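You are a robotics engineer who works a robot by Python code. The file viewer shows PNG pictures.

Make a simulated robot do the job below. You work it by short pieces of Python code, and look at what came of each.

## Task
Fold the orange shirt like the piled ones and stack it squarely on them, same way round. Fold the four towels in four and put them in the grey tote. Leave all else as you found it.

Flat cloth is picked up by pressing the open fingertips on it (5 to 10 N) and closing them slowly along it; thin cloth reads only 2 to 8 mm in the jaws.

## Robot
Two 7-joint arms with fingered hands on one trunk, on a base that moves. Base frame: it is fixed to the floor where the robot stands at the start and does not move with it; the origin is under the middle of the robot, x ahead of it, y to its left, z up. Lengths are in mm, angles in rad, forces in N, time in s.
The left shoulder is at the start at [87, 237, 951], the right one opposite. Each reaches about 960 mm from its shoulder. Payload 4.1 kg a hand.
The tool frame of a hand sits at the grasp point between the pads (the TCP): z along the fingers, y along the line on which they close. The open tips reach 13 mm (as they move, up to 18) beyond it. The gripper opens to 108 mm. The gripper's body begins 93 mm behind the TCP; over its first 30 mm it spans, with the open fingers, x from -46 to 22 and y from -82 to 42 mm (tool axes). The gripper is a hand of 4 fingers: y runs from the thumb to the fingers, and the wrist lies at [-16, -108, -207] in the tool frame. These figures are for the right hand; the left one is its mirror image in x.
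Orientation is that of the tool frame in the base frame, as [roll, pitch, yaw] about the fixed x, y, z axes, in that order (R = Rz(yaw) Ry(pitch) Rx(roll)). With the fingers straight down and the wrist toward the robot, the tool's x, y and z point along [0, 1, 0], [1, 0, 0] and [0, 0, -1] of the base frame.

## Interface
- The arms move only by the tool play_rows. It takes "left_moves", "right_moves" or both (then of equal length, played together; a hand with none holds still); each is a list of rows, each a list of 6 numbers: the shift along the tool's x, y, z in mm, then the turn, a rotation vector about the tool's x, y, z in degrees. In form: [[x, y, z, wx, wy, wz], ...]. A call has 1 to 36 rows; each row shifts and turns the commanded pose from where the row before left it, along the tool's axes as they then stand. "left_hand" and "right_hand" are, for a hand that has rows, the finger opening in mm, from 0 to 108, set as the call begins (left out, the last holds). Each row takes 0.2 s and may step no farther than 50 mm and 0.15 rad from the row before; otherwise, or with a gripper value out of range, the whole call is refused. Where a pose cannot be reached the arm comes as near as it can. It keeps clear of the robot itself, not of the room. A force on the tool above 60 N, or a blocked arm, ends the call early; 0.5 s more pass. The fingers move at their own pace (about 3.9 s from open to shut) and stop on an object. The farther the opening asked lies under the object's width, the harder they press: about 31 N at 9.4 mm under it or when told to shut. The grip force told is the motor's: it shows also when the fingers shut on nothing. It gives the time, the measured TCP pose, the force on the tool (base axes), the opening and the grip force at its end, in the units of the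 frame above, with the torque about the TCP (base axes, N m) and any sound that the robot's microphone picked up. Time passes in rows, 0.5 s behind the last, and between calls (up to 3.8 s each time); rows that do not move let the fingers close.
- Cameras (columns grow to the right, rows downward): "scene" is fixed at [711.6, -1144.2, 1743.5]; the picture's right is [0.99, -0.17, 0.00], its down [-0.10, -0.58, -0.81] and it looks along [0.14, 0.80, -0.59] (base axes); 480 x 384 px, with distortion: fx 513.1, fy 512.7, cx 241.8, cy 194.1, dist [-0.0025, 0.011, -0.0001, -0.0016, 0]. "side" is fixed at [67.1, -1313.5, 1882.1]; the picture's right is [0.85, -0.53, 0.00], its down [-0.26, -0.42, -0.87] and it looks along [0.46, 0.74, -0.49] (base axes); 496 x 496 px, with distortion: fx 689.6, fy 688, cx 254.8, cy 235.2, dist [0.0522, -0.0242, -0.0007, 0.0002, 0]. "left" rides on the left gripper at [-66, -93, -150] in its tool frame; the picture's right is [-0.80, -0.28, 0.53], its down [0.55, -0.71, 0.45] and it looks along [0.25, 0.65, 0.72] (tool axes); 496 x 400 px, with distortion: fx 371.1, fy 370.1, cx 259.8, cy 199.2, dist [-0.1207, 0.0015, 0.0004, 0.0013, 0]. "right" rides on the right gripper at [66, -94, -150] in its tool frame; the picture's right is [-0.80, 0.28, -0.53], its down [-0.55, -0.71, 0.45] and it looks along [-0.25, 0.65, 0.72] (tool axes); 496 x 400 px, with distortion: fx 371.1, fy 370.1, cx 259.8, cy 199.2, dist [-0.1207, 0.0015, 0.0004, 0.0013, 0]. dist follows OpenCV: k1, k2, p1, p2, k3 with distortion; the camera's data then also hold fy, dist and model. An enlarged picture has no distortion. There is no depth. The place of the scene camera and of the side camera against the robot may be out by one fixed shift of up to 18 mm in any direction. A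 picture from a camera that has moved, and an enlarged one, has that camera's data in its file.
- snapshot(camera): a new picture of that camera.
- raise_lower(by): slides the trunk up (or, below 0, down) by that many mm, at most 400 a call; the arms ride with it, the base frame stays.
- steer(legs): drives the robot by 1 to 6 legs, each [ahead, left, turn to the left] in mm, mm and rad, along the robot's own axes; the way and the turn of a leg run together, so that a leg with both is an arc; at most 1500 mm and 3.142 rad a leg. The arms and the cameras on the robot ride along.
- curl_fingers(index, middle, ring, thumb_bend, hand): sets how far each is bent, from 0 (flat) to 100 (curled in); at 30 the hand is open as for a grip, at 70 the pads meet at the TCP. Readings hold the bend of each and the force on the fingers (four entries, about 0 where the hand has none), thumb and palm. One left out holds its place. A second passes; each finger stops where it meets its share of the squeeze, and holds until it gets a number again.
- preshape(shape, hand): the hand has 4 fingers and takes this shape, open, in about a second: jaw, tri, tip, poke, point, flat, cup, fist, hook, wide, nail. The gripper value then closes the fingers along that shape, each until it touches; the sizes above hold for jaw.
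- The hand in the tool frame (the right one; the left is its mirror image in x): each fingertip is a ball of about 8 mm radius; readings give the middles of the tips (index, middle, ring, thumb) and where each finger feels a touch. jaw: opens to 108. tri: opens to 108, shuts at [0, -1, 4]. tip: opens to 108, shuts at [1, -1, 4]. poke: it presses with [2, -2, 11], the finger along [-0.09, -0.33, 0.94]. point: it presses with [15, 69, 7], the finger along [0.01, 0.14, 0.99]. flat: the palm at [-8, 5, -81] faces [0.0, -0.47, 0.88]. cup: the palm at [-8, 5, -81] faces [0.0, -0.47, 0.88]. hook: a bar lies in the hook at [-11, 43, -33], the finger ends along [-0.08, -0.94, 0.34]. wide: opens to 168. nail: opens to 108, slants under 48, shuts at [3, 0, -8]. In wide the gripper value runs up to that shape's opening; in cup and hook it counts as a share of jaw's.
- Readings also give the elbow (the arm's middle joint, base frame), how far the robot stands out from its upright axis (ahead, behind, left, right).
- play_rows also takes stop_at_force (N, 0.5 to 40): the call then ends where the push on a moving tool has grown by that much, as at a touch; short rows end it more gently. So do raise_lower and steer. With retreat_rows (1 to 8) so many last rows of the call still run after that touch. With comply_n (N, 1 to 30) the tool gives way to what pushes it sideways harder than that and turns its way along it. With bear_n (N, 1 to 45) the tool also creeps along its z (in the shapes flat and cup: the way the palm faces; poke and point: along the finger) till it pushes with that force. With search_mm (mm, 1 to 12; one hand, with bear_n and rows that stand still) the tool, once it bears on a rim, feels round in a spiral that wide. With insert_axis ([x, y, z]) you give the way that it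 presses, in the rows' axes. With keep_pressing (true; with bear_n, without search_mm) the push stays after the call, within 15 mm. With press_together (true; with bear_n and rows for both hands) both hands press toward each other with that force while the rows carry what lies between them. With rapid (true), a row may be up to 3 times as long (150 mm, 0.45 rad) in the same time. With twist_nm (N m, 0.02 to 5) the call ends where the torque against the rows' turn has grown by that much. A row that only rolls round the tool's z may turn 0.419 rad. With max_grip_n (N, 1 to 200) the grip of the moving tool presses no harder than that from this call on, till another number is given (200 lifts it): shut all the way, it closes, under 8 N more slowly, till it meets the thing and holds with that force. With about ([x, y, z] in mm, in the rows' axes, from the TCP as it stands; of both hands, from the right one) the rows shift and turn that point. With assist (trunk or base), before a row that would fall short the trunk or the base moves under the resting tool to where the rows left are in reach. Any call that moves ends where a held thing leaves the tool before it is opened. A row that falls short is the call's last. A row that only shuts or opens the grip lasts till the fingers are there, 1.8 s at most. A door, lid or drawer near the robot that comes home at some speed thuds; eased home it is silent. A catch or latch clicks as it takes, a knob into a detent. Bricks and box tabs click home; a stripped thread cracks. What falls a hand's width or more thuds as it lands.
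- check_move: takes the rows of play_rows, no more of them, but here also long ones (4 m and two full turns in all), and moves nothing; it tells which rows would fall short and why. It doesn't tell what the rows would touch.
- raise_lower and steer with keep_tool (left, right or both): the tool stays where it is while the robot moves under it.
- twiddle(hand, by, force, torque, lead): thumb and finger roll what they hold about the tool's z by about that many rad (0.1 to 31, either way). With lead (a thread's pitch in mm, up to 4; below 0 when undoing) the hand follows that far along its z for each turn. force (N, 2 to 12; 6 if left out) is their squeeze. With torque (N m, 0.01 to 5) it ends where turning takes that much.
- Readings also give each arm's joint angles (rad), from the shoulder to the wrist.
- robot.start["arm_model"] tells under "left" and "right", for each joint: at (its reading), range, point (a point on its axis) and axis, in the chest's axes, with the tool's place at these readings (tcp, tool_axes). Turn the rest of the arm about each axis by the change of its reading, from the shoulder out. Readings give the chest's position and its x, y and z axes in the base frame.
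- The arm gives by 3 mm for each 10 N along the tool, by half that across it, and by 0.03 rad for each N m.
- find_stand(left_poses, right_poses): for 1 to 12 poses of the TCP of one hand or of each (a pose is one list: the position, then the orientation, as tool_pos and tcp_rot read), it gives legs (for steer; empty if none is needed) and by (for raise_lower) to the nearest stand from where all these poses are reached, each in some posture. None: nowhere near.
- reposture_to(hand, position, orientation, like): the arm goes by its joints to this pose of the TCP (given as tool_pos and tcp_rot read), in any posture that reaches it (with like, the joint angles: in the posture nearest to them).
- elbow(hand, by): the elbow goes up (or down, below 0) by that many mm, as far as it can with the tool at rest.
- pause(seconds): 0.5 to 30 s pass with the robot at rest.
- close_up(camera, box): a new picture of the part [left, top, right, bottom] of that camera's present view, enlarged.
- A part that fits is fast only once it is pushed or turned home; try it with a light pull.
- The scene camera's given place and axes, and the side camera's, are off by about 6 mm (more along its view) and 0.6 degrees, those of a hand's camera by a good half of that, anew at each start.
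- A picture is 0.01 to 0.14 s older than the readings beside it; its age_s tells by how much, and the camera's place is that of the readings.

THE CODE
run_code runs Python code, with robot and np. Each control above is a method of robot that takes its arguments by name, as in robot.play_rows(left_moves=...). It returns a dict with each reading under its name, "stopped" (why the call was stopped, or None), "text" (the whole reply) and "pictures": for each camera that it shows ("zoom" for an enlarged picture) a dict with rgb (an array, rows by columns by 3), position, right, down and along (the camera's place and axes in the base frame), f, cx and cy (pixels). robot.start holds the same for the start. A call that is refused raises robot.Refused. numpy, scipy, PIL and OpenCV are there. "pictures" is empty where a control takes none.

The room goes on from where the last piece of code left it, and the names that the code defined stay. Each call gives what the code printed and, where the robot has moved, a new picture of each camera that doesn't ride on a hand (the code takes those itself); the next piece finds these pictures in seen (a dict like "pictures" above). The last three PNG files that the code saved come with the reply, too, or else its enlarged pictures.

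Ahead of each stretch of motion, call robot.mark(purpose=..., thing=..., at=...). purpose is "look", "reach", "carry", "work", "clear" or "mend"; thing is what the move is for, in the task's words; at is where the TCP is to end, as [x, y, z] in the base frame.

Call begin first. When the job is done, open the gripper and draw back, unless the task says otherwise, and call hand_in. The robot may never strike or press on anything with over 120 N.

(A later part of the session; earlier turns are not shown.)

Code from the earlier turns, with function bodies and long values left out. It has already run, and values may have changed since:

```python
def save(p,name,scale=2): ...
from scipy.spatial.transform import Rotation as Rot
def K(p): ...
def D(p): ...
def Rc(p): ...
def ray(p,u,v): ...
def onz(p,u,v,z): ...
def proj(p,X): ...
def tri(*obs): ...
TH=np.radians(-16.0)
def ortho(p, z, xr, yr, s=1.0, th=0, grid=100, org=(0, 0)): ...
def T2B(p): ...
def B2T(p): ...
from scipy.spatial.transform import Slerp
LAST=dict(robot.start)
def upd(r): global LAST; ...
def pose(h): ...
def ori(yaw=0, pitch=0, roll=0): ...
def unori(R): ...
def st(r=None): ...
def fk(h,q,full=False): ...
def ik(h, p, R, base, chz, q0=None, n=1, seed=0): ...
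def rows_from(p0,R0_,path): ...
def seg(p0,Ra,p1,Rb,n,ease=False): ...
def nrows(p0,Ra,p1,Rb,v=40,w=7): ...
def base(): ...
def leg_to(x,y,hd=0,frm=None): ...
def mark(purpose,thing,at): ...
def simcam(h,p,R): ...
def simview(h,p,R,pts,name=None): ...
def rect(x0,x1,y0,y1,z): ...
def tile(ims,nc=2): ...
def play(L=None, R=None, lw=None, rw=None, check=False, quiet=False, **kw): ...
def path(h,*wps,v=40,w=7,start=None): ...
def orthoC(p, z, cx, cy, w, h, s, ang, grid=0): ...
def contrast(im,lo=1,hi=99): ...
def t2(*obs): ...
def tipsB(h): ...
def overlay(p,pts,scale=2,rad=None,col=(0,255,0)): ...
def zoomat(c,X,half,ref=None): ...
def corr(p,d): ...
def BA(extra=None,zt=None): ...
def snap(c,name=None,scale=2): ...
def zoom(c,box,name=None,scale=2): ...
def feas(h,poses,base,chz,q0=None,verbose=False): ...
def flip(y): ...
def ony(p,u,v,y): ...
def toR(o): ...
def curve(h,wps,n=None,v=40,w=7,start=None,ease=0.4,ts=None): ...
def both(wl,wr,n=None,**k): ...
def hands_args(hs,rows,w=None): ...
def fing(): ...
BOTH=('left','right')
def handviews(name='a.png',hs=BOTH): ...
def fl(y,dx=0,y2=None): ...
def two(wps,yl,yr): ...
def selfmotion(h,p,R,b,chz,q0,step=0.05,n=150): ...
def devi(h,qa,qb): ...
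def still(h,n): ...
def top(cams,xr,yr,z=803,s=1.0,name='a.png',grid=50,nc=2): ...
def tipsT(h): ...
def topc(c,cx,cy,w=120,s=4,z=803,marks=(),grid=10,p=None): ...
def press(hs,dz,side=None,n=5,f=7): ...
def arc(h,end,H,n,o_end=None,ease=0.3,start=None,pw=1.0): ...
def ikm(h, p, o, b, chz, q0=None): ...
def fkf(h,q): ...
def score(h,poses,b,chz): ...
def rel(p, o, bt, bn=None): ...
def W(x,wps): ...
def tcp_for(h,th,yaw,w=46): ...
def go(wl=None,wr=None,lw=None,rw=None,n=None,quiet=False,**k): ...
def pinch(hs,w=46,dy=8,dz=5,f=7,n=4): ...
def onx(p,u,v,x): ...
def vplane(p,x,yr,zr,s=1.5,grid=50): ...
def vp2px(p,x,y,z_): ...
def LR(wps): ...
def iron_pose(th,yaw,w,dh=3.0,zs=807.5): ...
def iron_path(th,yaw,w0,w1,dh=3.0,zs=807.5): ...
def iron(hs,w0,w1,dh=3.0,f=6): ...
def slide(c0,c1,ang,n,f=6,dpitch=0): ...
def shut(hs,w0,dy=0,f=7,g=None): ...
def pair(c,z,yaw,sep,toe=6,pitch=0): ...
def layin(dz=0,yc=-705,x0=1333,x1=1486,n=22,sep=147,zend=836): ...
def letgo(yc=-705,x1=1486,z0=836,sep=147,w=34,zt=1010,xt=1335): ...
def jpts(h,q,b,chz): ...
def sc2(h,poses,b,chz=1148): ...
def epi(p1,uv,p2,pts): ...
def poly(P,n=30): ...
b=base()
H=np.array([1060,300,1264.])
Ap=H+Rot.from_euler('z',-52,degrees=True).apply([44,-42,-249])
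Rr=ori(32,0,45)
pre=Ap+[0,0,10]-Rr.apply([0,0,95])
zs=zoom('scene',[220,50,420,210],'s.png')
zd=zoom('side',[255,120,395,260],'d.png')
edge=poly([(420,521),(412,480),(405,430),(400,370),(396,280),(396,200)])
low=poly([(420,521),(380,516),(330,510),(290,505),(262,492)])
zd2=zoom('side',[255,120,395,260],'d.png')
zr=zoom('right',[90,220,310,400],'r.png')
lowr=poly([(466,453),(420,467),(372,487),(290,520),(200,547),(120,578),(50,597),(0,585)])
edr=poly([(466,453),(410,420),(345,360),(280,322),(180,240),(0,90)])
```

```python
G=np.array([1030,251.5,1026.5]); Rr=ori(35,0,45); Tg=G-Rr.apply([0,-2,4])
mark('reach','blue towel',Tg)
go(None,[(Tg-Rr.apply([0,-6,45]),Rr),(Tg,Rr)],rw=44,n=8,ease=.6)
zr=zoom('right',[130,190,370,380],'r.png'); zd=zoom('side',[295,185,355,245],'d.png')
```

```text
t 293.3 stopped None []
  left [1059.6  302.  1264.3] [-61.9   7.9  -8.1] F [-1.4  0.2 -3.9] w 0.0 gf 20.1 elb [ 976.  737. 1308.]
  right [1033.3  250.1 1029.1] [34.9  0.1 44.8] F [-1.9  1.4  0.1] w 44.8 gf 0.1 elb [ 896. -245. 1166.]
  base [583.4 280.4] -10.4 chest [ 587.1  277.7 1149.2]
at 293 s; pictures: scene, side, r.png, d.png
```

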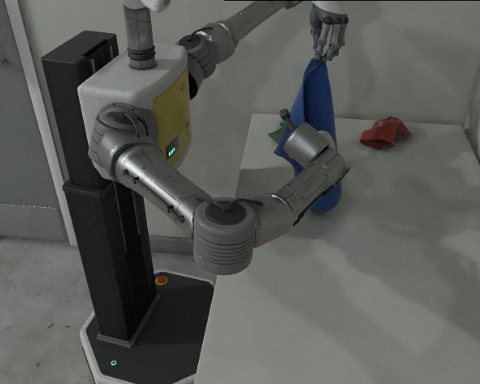

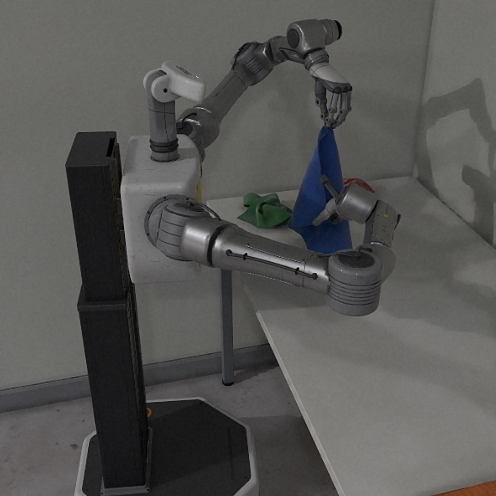

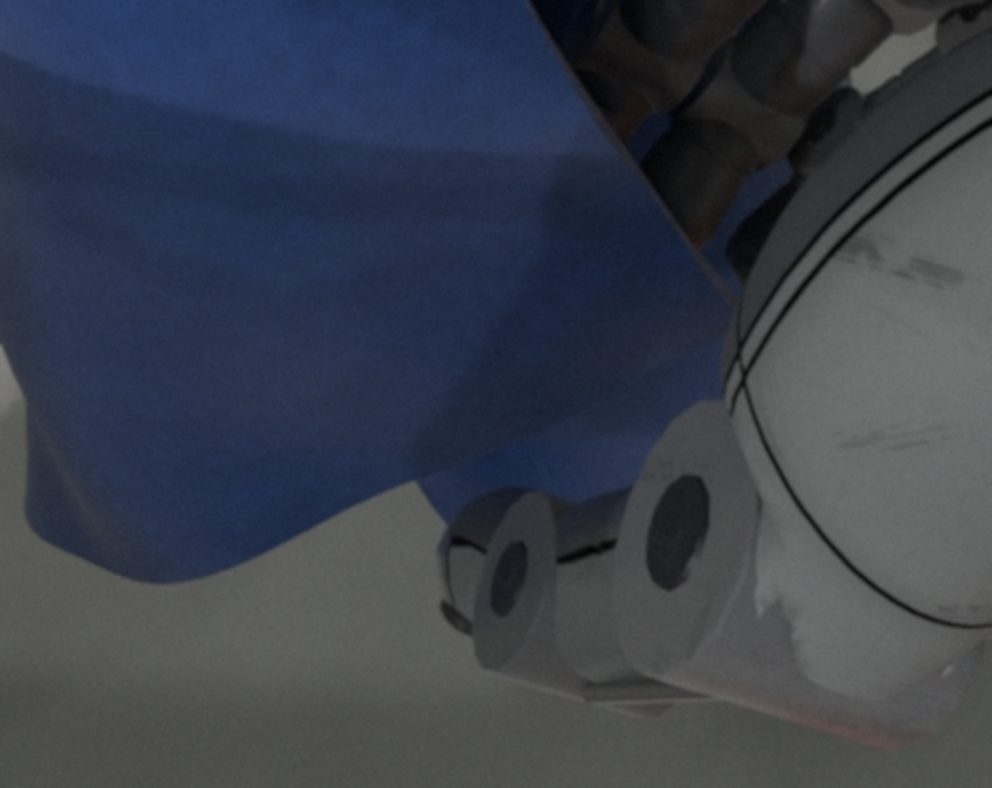

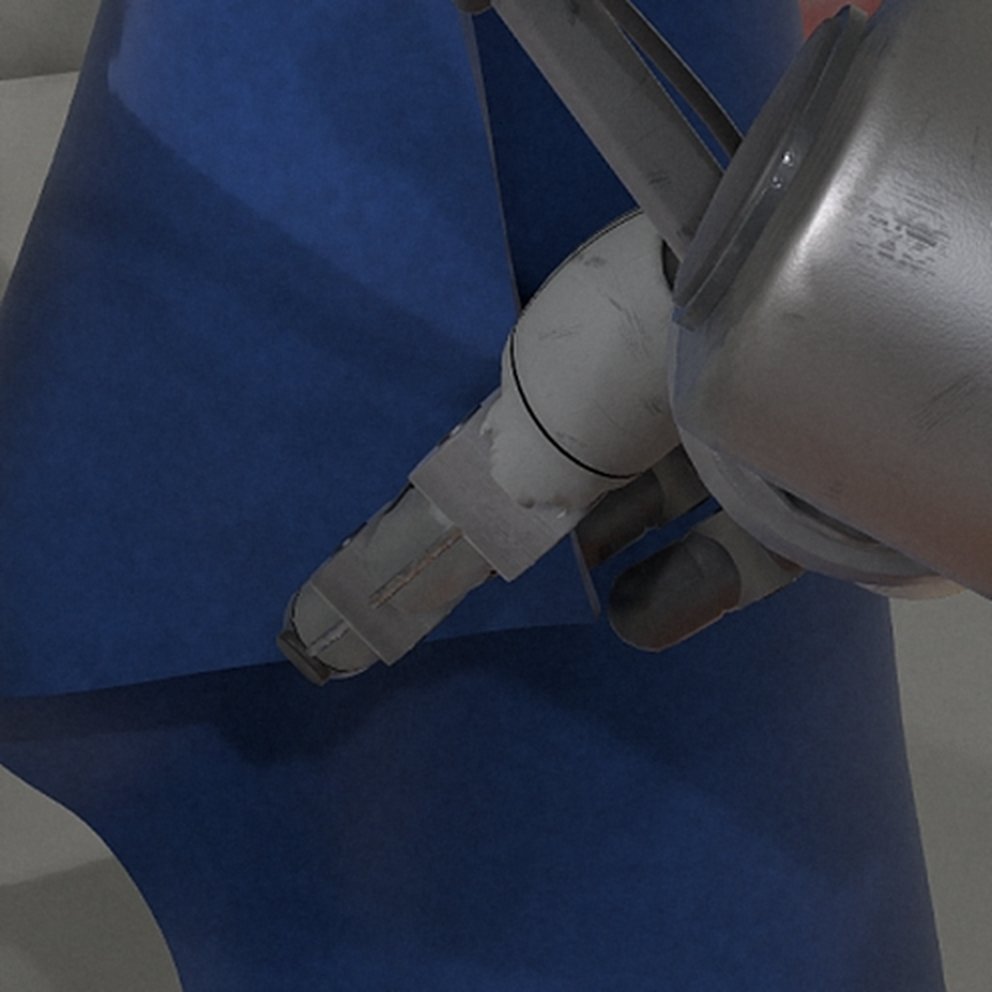

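```python
mark('work','blue towel',Tg)
play(None,still('right',2),rw=0,max_grip_n=20); fing()
zr=zoom('right',[130,190,370,380],'r.png')
AX=-22; O=np.array([1144,177.])
def lp(s,z,sep=238,ax=None,o=None,pitch=0,rl=(0,0),dy=0):
    ax=AX if ax is None else ax; o=O if o is None else o
    u=np.array([np.cos(np.radians(ax)),np.sin(np.radians(ax))]); lat=np.array([-u[1],u[0]]); c=o+u*(s-570)+lat*dy
    return ((*(c+lat*sep/2),z),(ax,pitch,rl[0])),((*(c-lat*sep/2),z),(ax,pitch,rl[1]))
W=[lp(s,z,rl=(0,-8)) for s,z in[(620,1215),(750,1185),(725,1145),(625,1040),(510,925),(420,865),(560,955),(700,826)]]
print(score('left',[w[0] for w in W],base(),1148),score('right',[w[1] for w in W],base(),1148))
```

```text
t 296.4 stopped None []
  left [1059.7  302.  1264.2] [-61.9   7.9  -8.1] F [-1.5  0.5 -4. ] w 0.0 gf 19.5 elb [ 976.  737. 1308.]
  right [1033.8  249.3 1029.2] [34.9  0.1 44.8] F [-2.1  2.   0.1] w 0.0 gf 20.1 elb [ 896. -245. 1166.]
  base [583.4 280.4] -10.4 chest [ 587.1  277.6 1149.2]
  left ff [0.0, 0.1, 0.0, 0.0, 0.0, 0.0] tips [[-9.6, 3.8, 5.1], [9.8, 4.4, 5.6], [27.3, 1.0, 0.3], [-2.3, -4.5, 2.5]]
  right ff [0.0, 0.0, 0.0, 0.0, 0.0, 0.0] tips [[10.1, 0.9, 3.6], [-9.8, 2.8, 5.9], [-26.9, 0.4, 0.3], [0.7, -10.6, 2.4]]
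[0.35, 0.3, 0.4, 0.67, 0.38, 0.11, 0.54, 0.58] [0.35, 0.45, 0.43, 0.43, 0.35, 0.19, 0.47, 0.64]
at 296 s; pictures: scene, side, r.png
```

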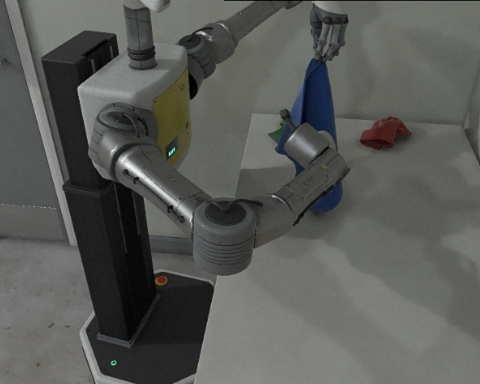

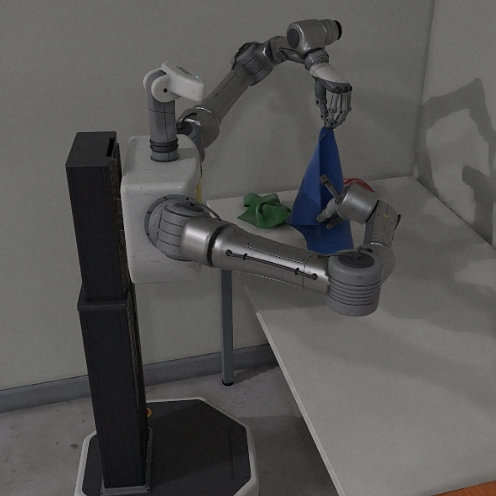

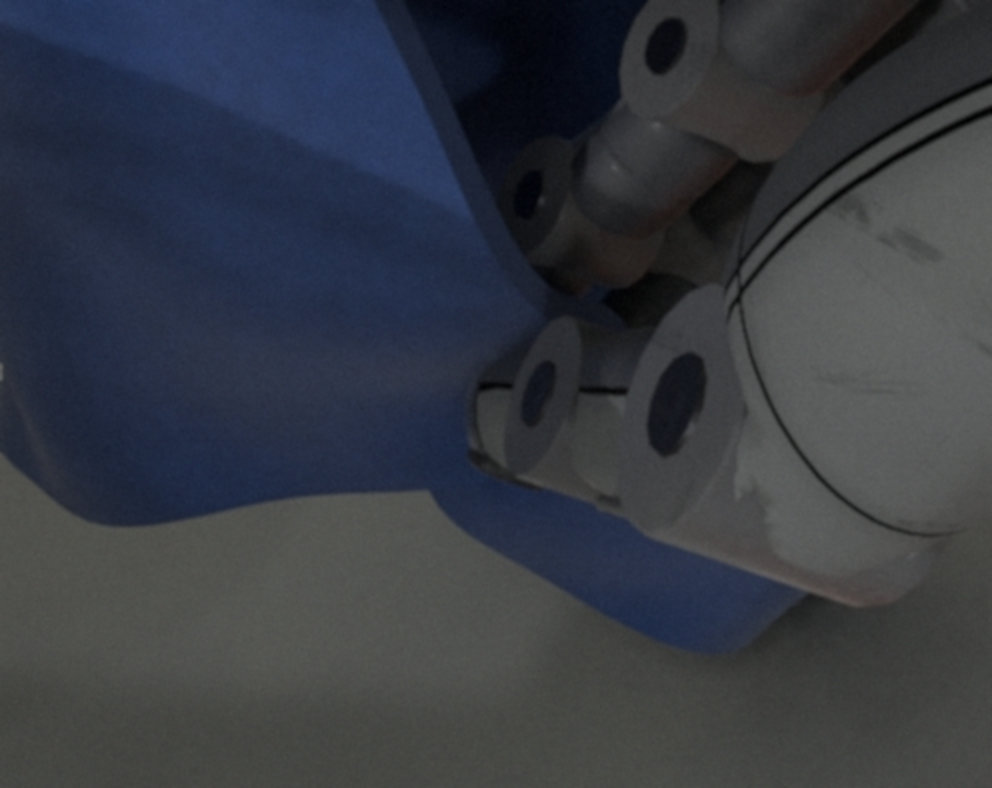

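```python
def spread(fl,fr,n=18,sag=8):
    pl0,Rl0=pose('left'); pr0,Rr0=pose('right'); pl1=np.array(fl[0]); pr1=np.array(fr[0])
    v0=pr0-pl0; v1=pr1-pl1; ang=np.arccos(v0@v1/np.linalg.norm(v0)/np.linalg.norm(v1))
    sl=Slerp([0,1],Rot.concatenate([Rl0,toR(fl[1])])); sr=Slerp([0,1],Rot.concatenate([Rr0,toR(fr[1])])); L=[];R=[]
    for i in range(1,n+1):
        u=i/n; u=min(1,.5*u+.5*(.5-.5*np.cos(np.pi*u)))
        d=(np.sin((1-u)*ang)*v0/np.linalg.norm(v0)+np.sin(u*ang)*v1/np.linalg.norm(v1))/np.sin(ang)
        ln=(1-u)*np.linalg.norm(v0)+u*np.linalg.norm(v1)-sag*np.sin(np.pi*u)**.5
        p=pl0*(1-u)+pl1*u; L.append((p,sl(u))); R.append((p+d*ln,sr(u)))
    return L,R
fl,fr=lp(700,1215,232,rl=(0,-8))
L,R=spread(fl,fr)
r=play(L,R,check=True)
if 'every row' in r['text']:
    mark('work','blue towel',(np.array(fl[0])+fr[0])/2); play(L,R); fing()
    handviews('a.png'); zs=zoom('scene',[260,40,480,280],'s.png'); zd=zoom('side',[300,120,496,316],'d.png')
```

```text
every row is in reach
left fingertips at the last pose, as now bent (base frame): [[1318.0, -145.0, 1210.0], [1331.0, -130.0, 1210.0], [1339.0, -115.0, 1214.0], [1316.0, -134.0, 1212.0]]
right fingertips at the last pose, as now bent (base frame): [[1187.0, -309.0, 1209.0], [1175.0, -325.0, 1211.0], [1165.0, -338.0, 1219.0], [1172.0, -309.0, 1212.0]]
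t 300.6 stopped None []
  left [1308.4  234.7 1214.7] [-22.3  -0.1  -0.3] F [0.2 1.4 0.7] w 0.0 gf 20.0 elb [1051.  573. 1340.]
  right [1221.7   21.5 1214.4] [-22.   -0.1  -7.9] F [-0.9  0.5  0.4] w 0.0 gf 19.7 elb [ 879. -154. 1400.]
  base [583.4 280.4] -10.4 chest [ 588.2  277.  1149.5]
  left ff [0.0, 0.0, 0.0, 0.0, 0.0, 0.0] tips [[-2.7, 7.0, 4.6], [10.6, 3.2, 3.6], [27.3, 1.0, 0.3], [-2.3, -4.5, 2.5]]
  right ff [0.0, 0.0, 0.1, 0.1, 0.0, 0.0] tips [[10.1, 0.9, 3.6], [-9.8, 2.8, 5.9], [-26.9, 0.4, 0.3], [1.4, -10.3, 3.1]]
at 304 s; pictures: scene, side, a.png, s.png, d.png
```

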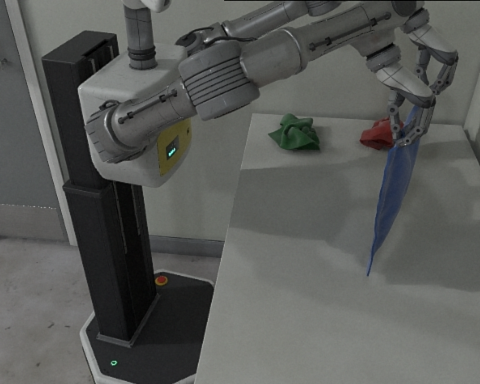

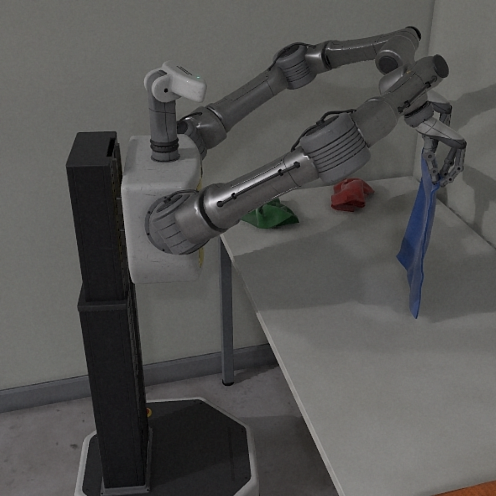

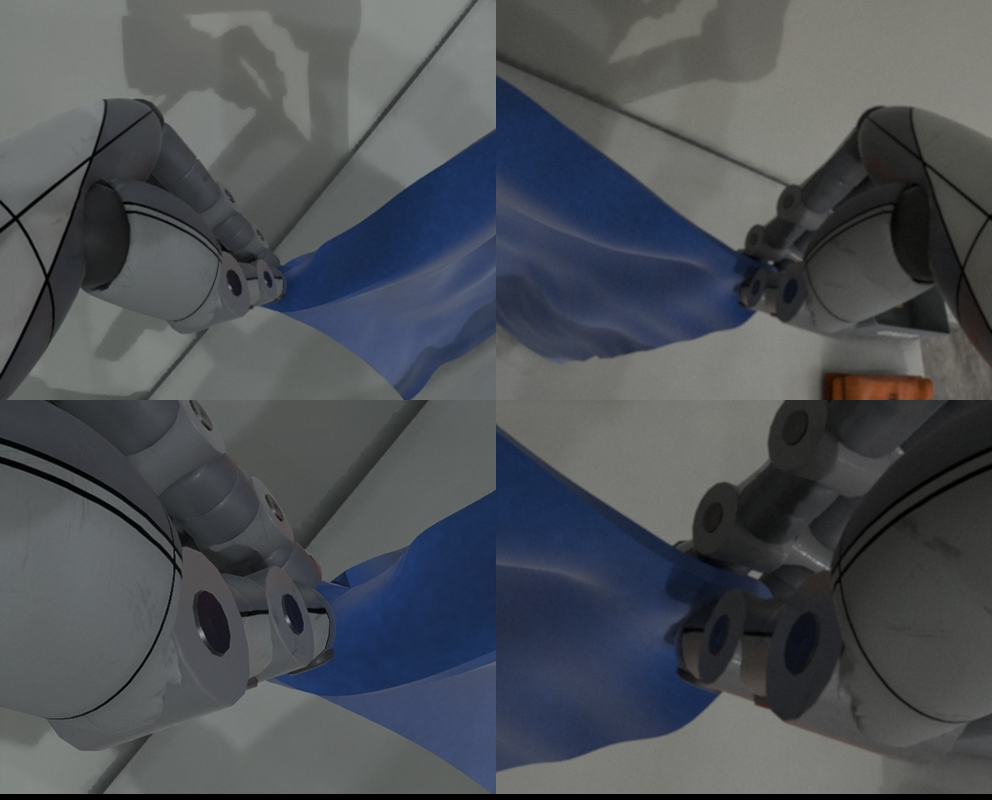

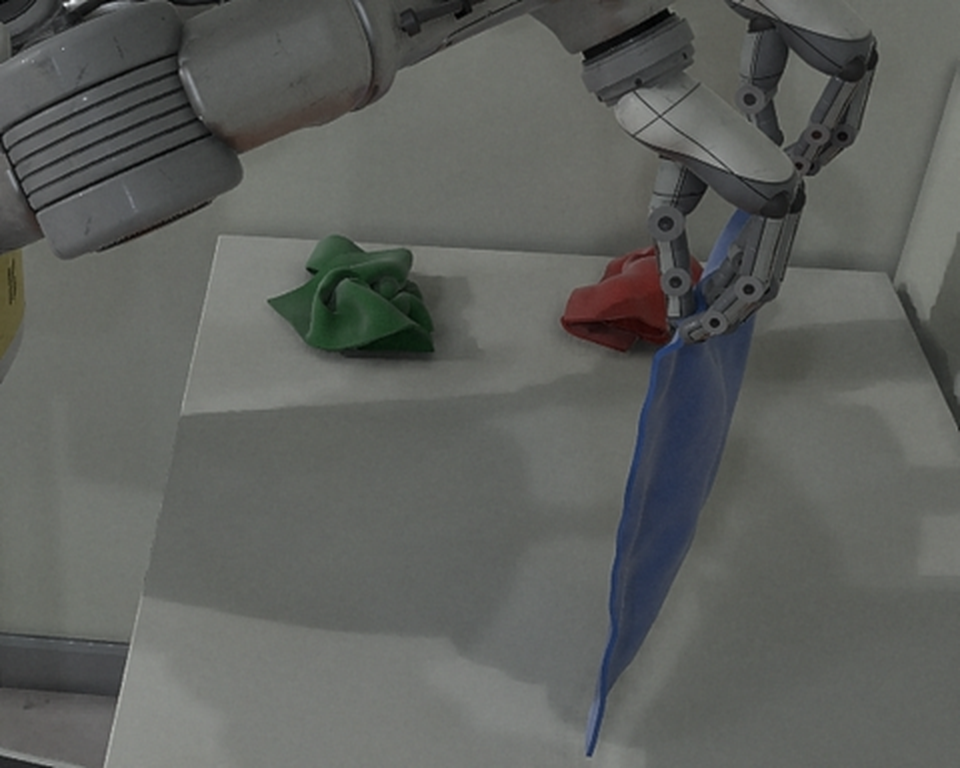

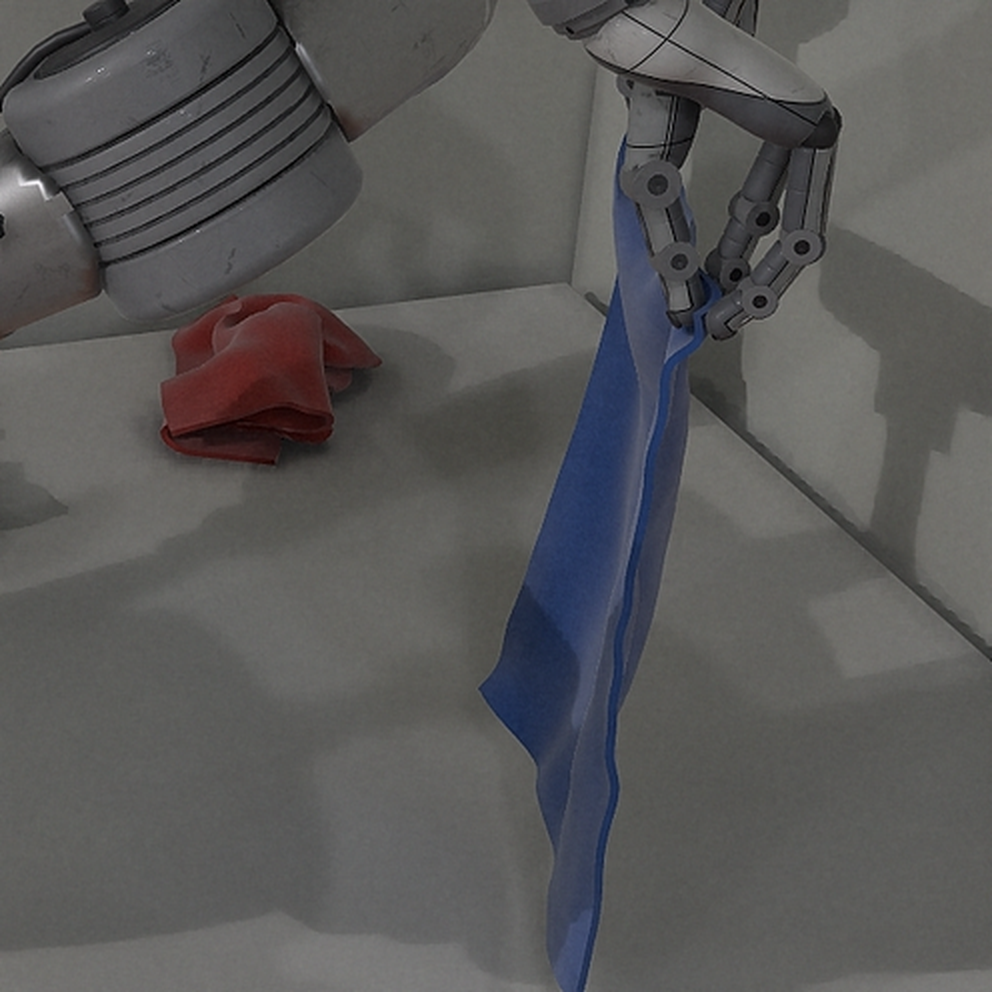

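```python
def layflat(sep,W=None,n=20,rl=(0,-8)):
    W=W or [(757,1195),(745,1172),(690,1152),(600,1070),(510,985),(455,935)]
    P=[lp(s,z,sep,rl=rl) for s,z in W]
    mark('work',THING,(np.array(P[-1][0][0])+P[-1][1][0])/2)
    return go([p[0] for p in P],[p[1] for p in P],n=n,ease=.3)
def layview(z=803,name='o.png',cams=('scene','side','left','right'),s=1.5,sr=(380,820),w=210):
    th=TH+np.radians(AX); org=T2B([*(O-570*np.array([np.cos(np.radians(AX)),np.sin(np.radians(AX))])),0])[:2]; ims=[]
    for c in cams:
        p=snap(c)
        if c in('scene','side'):
            u=np.array([np.cos(np.radians(AX)),np.sin(np.radians(AX))]); lat=np.array([-u[1],u[0]])
            uv=proj(p,T2B([[*(O+u*(a-570)+lat*b_),z] for a in sr for b_ in(-w,w)])); uv=uv[uv[:,0]>-500]; h_,w_=p['rgb'].shape[:2]
            box=[int(max(0,uv[:,0].min())),int(max(0,uv[:,1].min())),int(min(w_,uv[:,0].max())),int(min(h_,uv[:,1].max()))]
            p=zoom(c,box)
        ims.append(ortho(p,z,sr,(-w,w),s,th,50,org))
    tile(ims).save(name)
def toL(p):
    u=np.array([np.cos(np.radians(AX)),np.sin(np.radians(AX))]); lat=np.array([-u[1],u[0]]); d=np.array(p[:2])-O
    return np.array([d@u+570,d@lat,*p[2:]]).round(1)
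THING='blue towel'
layflat(234); fing()
layview(); print(toL(pose('left')[0]),toL(pose('right')[0]))
```

```text
t 310.0 stopped None []
  left [1081.4  328.1  934.6] [-21.9  -0.    0.2] F [ 0.3 -0.  -0.8] w 0.0 gf 20.3 elb [1031.  693. 1254.]
  right [993.1 111.2 935.5] [-21.9  -0.1  -8.1] F [-0.9 -0.7 -0.3] w 0.0 gf 20.3 elb [ 954. -109. 1324.]
  base [583.4 280.4] -10.4 chest [ 587.   277.9 1149.3]
  left ff [0.1, 0.0, 0.0, 0.0, 0.0, 0.0] tips [[-2.7, 7.0, 4.6], [10.6, 3.2, 3.6], [27.3, 1.0, 0.3], [-2.3, -4.5, 2.5]]
  right ff [0.0, 0.0, 0.0, 0.1, 0.0, 0.0] tips [[10.1, 0.9, 3.6], [-9.8, 2.8, 5.9], [-26.9, 0.4, 0.3], [1.4, -10.3, 3.1]]
[455.3 116.6 934.6] [ 454.7 -117.5  935.5]
at 310 s; pictures: scene, side, o.png
```

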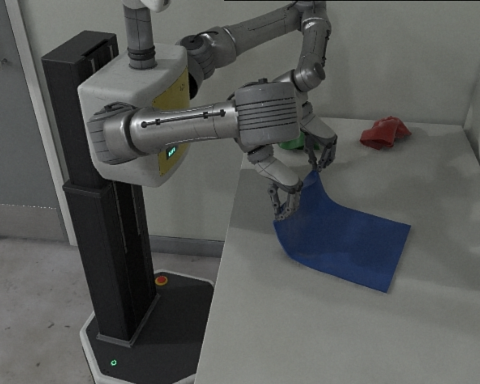

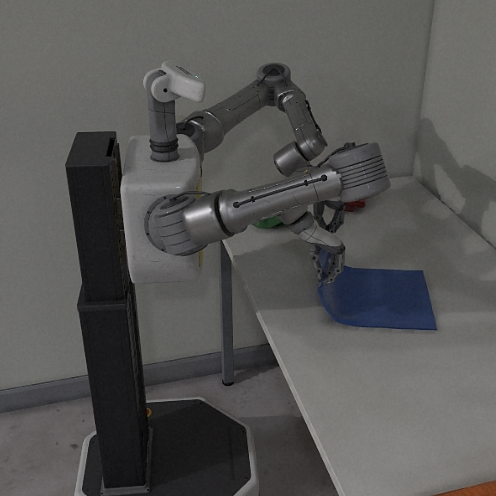

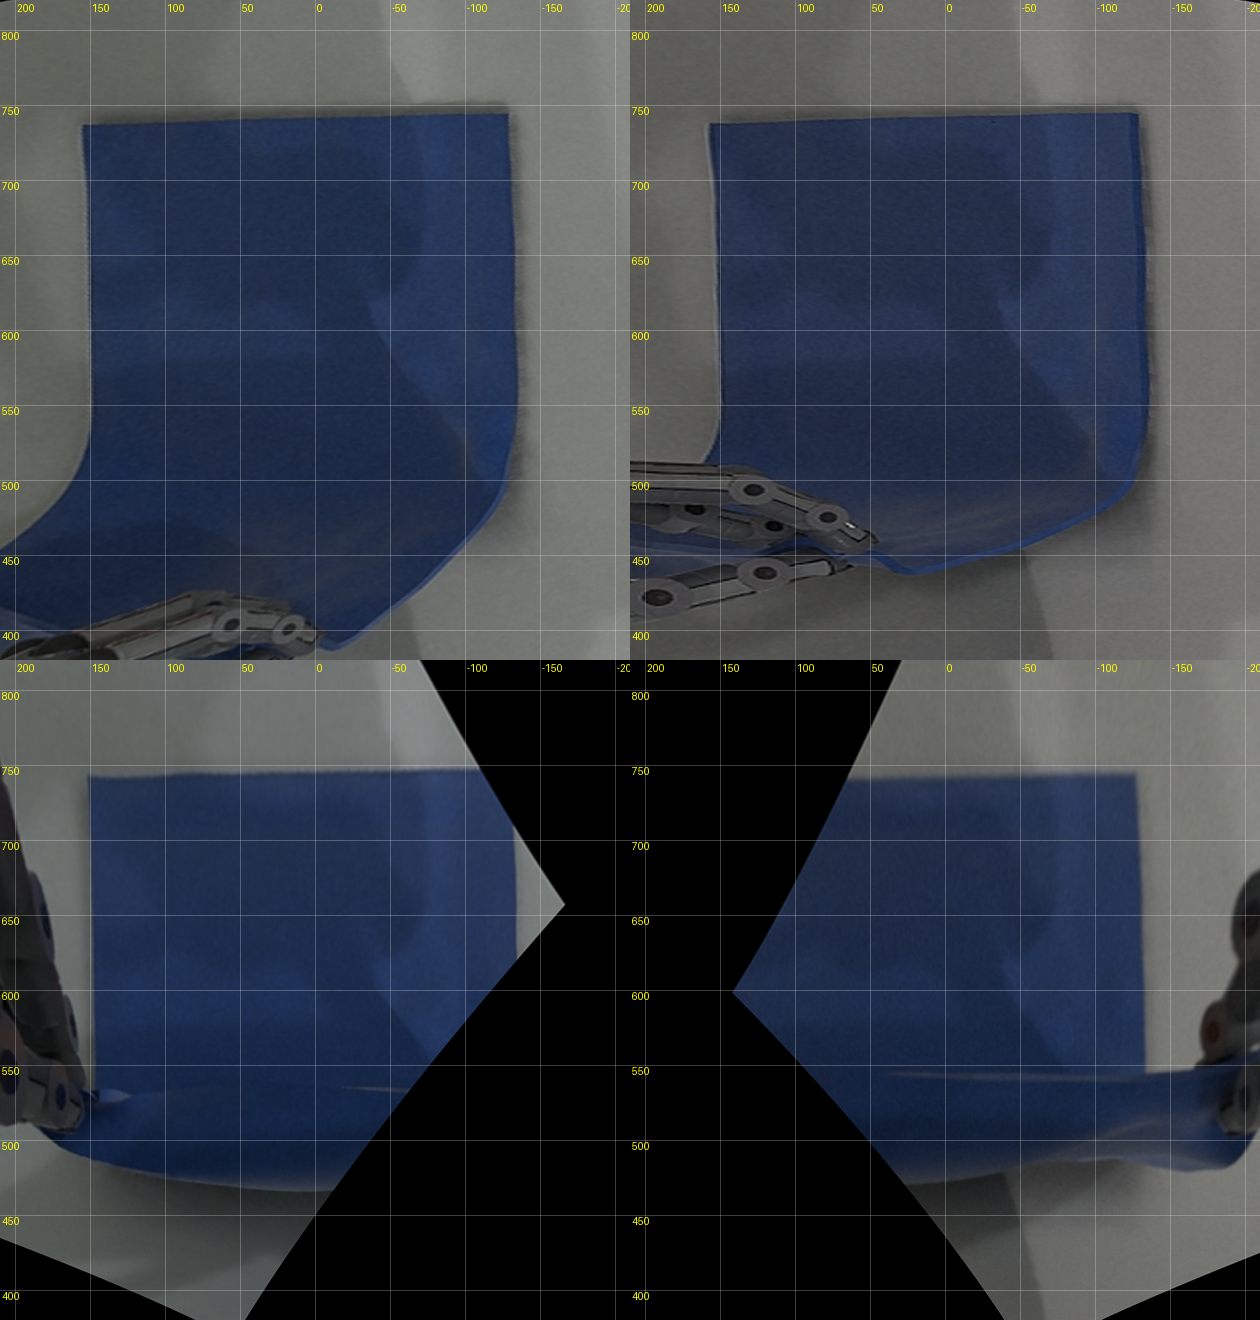

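```python
def LP(s,t,z,pitch=0,roll=0,dyaw=0):
    u=np.array([np.cos(np.radians(AX)),np.sin(np.radians(AX))]); lat=np.array([-u[1],u[0]])
    return ((*(O+u*(s-570)+lat*t),z),(AX+dyaw,pitch,roll))
def foldover(el,er,rl=(0,-8),n=16,pit=-14,zend=827):
    W={}
    for h,e,r_ in(('left',el,rl[0]),('right',er,rl[1])):
        s0,t0,_=toL(pose(h)[0]); s1,t1=e
        W[h]=[LP(s1+ds,t0+(t1-t0)*k,z,pit*k,r_) for ds,z,k in[(-195,966,.2),(-115,958,.45),(-48,905,.7),(-10,850,.92),(0,zend,1)]]
    mark('work',THING,(np.array(W['left'][-1][0])+W['right'][-1][0])/2)
    return go(W['left'],W['right'],n=n,ease=.5)
foldover((711,123),(721,-111))
handviews('a.png'); layview(806,cams=('scene','side'),sr=(480,820))
```

```text
t 314.0 stopped None []
  left [1320.9  237.5  827.7] [-21.7 -13.9   0.2] F [0.9 1.3 0.8] w 0.0 gf 20.1 elb [1095.  541. 1150.]
  right [1242.6   16.9  827.3] [-21.8 -13.7  -8.1] F [-1.6  0.2  0.5] w 0.0 gf 20.2 elb [ 968. -149. 1203.]
  base [583.4 280.4] -10.4 chest [ 588.6  276.9 1149.7]
at 314 s; pictures: scene, side, a.png, o.png
```

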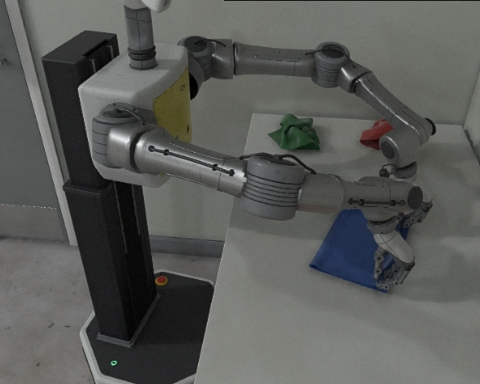

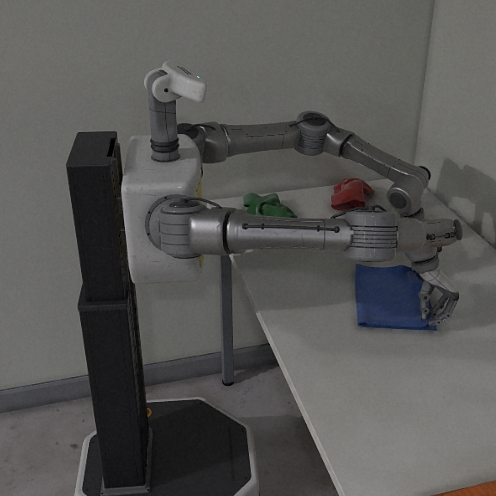

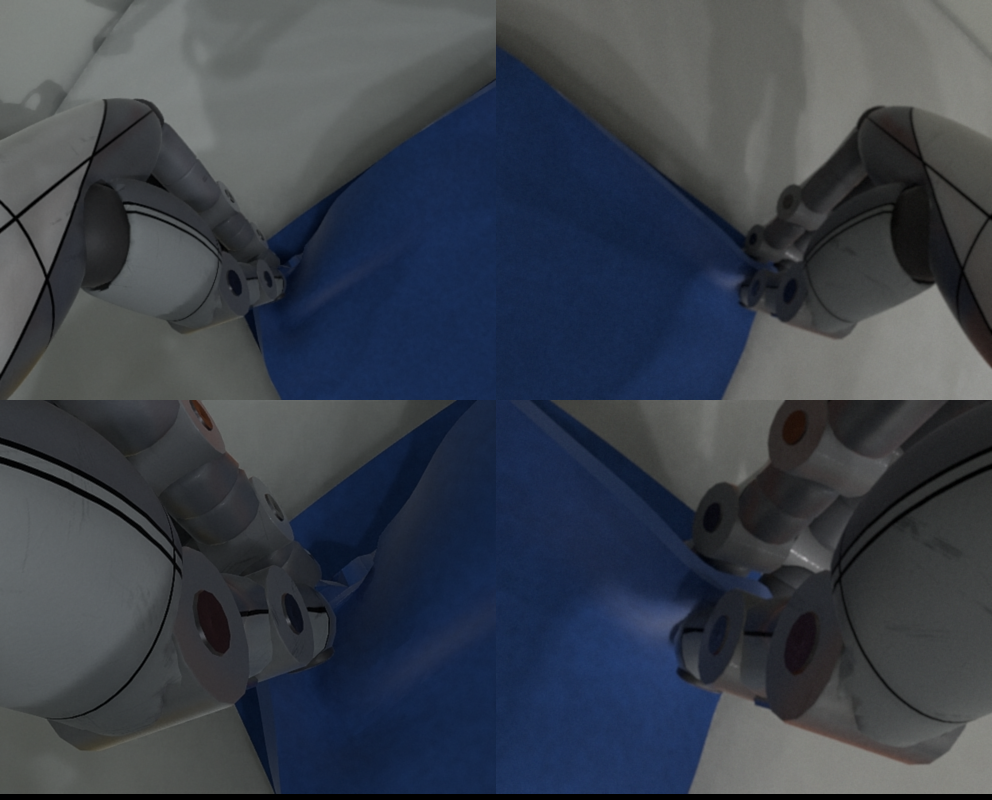

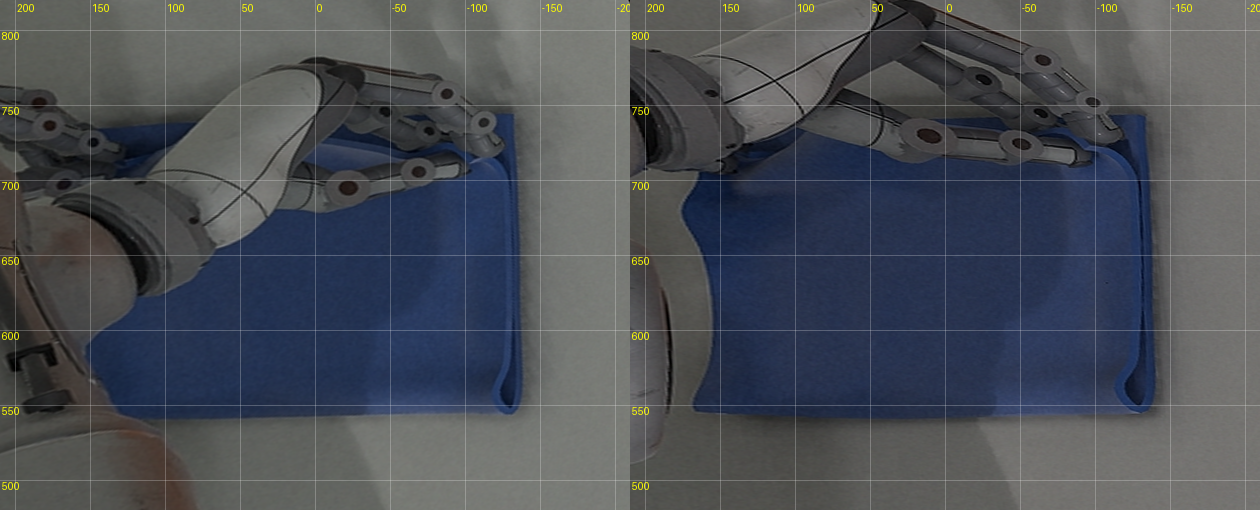

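```python
def release(w=52,up=(2,8,40),n=9):
    W={}
    for h in BOTH:
        p,R=pose(h); W[h]=[(p+[0,0,z],R) for z in up]
    mark('clear',THING,(W['left'][-1][0]+W['right'][-1][0])/2)
    L,R=both(W['left'],W['right'],n=n,ts=[0,.45,.7,1],ease=0.05)
    return play(L,R,lw=w,rw=w)
release(); fing()
handviews('a.png'); layview(808,sr=(480,820))
```

```text
t 317.2 stopped None []
  left [1321.4  237.7  867.6] [-21.7 -13.8   0.2] F [ 0.2  1.7 -0.5] w 51.8 gf 0.0 elb [1096.  546. 1172.]
  right [1242.9   16.4  867.1] [-21.9 -13.6  -8. ] F [-0.3  0.1 -0.5] w 52.2 gf 0.2 elb [ 962. -152. 1229.]
  base [583.4 280.4] -10.4 chest [ 588.4  276.7 1149.6]
  left ff [0.0, 0.1, 0.0, 0.0, 0.0, 0.0] tips [[-8.2, 33.5, 5.4], [9.4, 34.1, 3.5], [28.0, 34.4, -0.4], [3.6, -34.5, 3.2]]
  right ff [0.0, 0.1, 0.0, 0.0, 0.0, 0.1] tips [[7.7, 34.5, 4.0], [-9.7, 34.0, 3.6], [-27.8, 33.6, 0.2], [-2.3, -34.1, 2.9]]
at 317 s; pictures: scene, side, a.png, o.png
```

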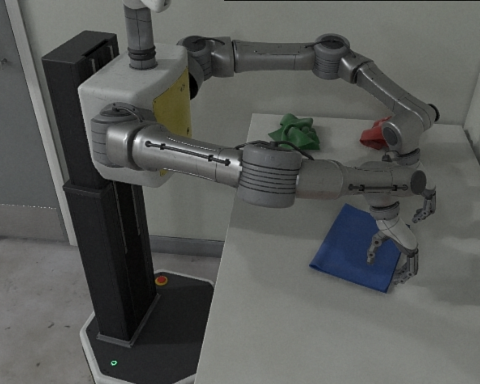

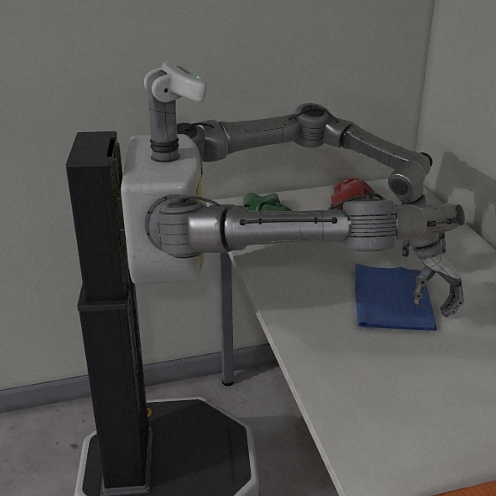

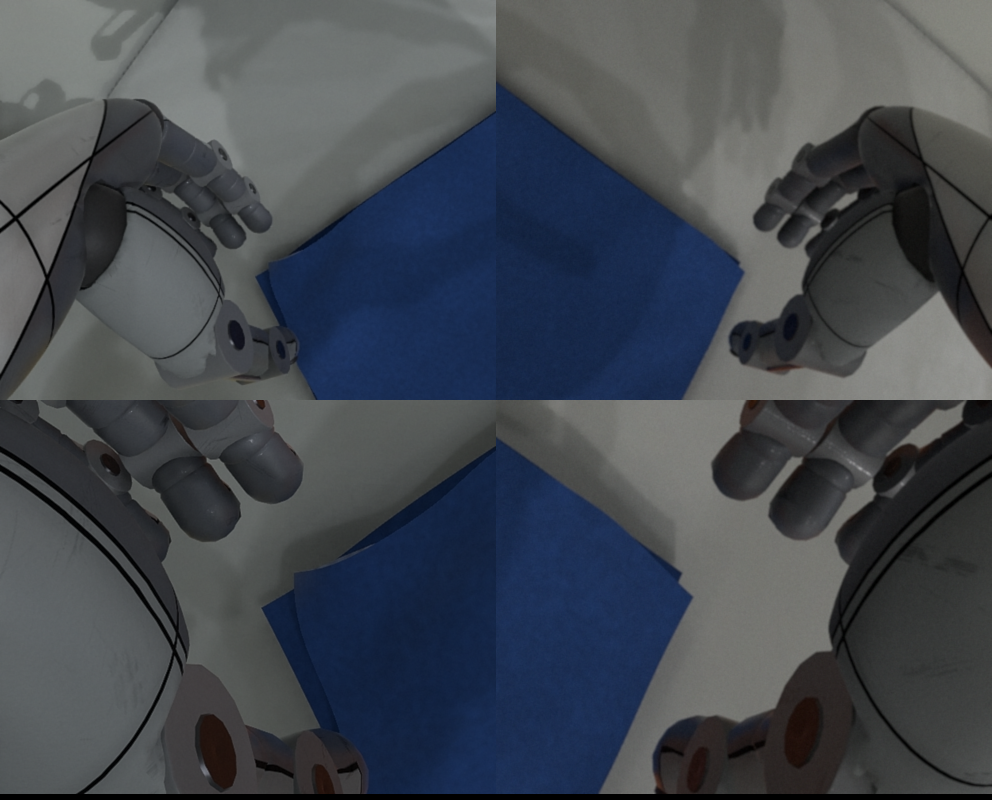

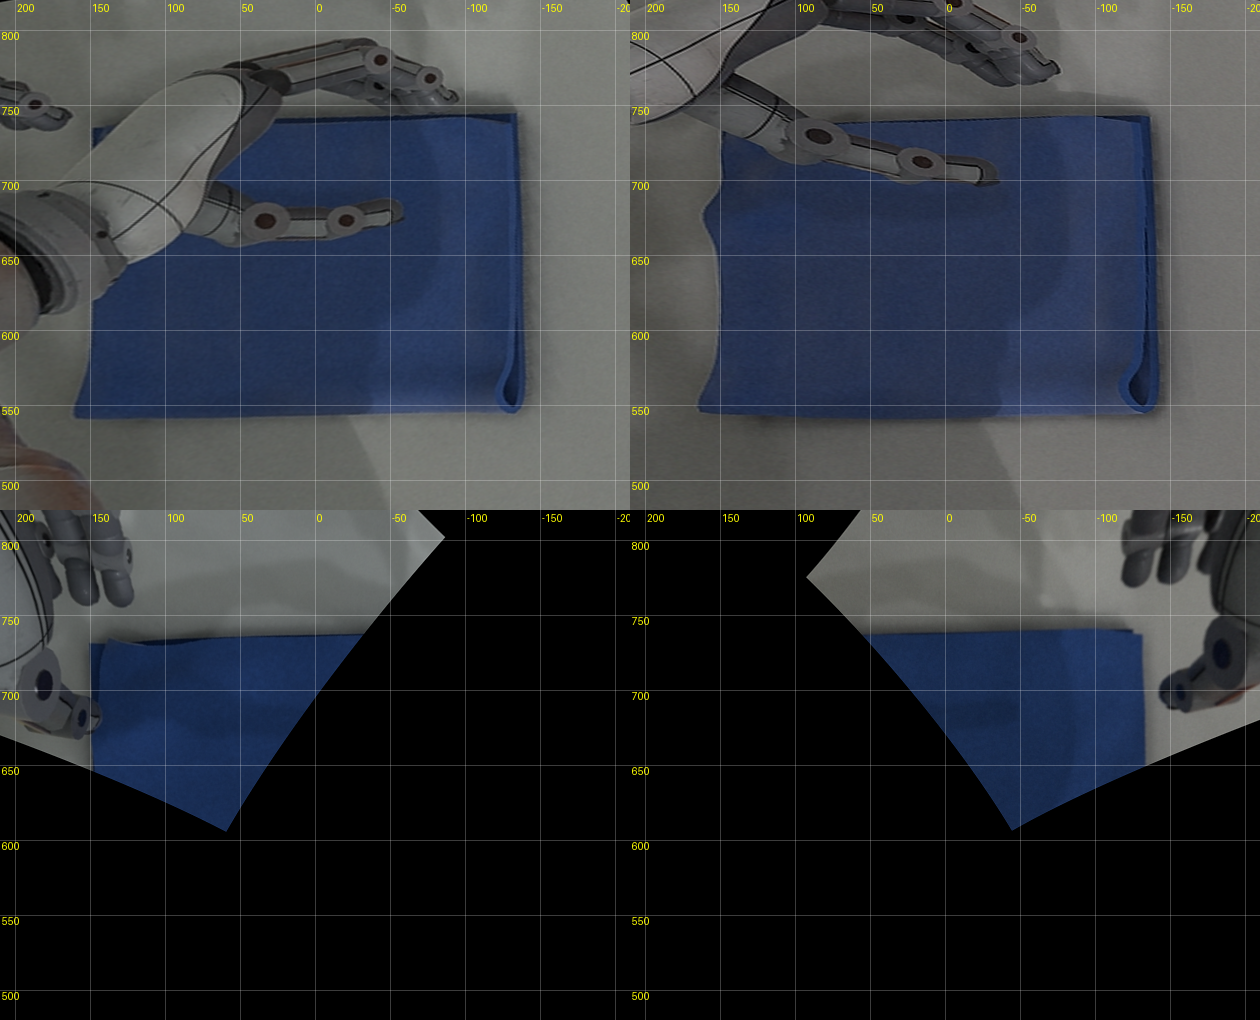

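```python
A2=AX+91
PL=np.array(LP(569,7,0)[0][:2]); PR=np.array(LP(715,9,0)[0][:2]); print(PL,PR,A2)
for hd in(25,35):
  for bx in(740,780):
    for by in(-20,-70,-120):
        print((bx,by,hd),score('left',[((*PL,820),(A2-6,0)),((*PL,1000),(A2-16,0))],(bx,by,hd),1148),score('right',[((*PR,820),(A2+6,0)),((*PR,900),(A2+6,0)),((*PR,1000),(A2-6,0))],(bx,by,hd),1148))
print(LAST['stands out'])
```

```text
[1145.6950623   183.86489358] [1281.81311825  131.02669865] 69
(740, -20, 25) [0.38, 0.42] [0.35, 0.27, 0.49]
(740, -70, 25) [0.38, 0.41] [0.33, 0.29, 0.51]
(740, -120, 25) [0.38, 0.39] [0.35, 0.29, 0.53]
(780, -20, 25) [0.41, 0.33] [0.42, 0.4, 0.45]
(780, -70, 25) [0.36, 0.29] [0.42, 0.4, 0.55]
(780, -120, 25) [0.33, 0.26] [0.42, 0.4, 0.6]
(740, -20, 35) [0.31, 0.42] [0.41, 0.36, 0.41]
(740, -70, 35) [0.36, 0.42] [0.42, 0.38, 0.51]
(740, -120, 35) [0.35, 0.42] [0.41, 0.39, 0.58]
(780, -20, 35) [0.39, 0.42] [0.42, 0.36, 0.32]
(780, -70, 35) [0.37, 0.41] [0.45, 0.43, 0.41]
(780, -120, 35) [0.36, 0.39] [0.45, 0.43, 0.53]
[810.0, 290.0, 440.0, 440.0]
at 317 s; pictures: none, as the robot has not moved
```

```python
S2=(770,-90,33)
hl=rel((*PL,895),(A2-6,0),S2); hr=rel((*PR,895),(A2+6,0),S2)
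L,R=both([hl],[hr],n=10); print([round(float(np.linalg.norm(a[0]-b[0]))) for a,b in zip(L,R)])
mark('reach','blue towel',(*((PL+PR)/2),895))
go([hl],[hr],n=10)
r=robot.steer(legs=[leg_to(*S2)]); st(r)
layview(807,sr=(480,820))
```

```text
[226, 215, 202, 189, 177, 166, 157, 152, 148, 146]
t 320.4 stopped None []
  left [1044.5  222.1  895.1] [19.6 -0.1  0.1] F [2.4 0.6 1.1] w 51.8 gf 0.0 elb [1095.  466. 1227.]
  right [1107.9   89.6  895.8] [31.5 -0.3  0.3] F [-3.  -0.3 -1.1] w 52.2 gf 0.1 elb [ 883. -246. 1249.]
  base [583.4 280.4] -10.4 chest [ 587.4  276.2 1148.9]
t 323.6 stopped None []
  left [1140.5  183.1  895.5] [62.5 -0.1  0.1] F [0.5 0.9 1.7] w 51.8 gf 0.1 elb [1011.  396. 1227.]
  right [1277.4  129.1  896. ] [74.5 -0.3  0.3] F [-1.8 -1.9 -0.3] w 52.2 gf 0.0 elb [1342. -269. 1249.]
  base [766.4 -88.9] 32.6 chest [ 769.3  -88.9 1148.9]
at 324 s; pictures: scene, side, o.png
```

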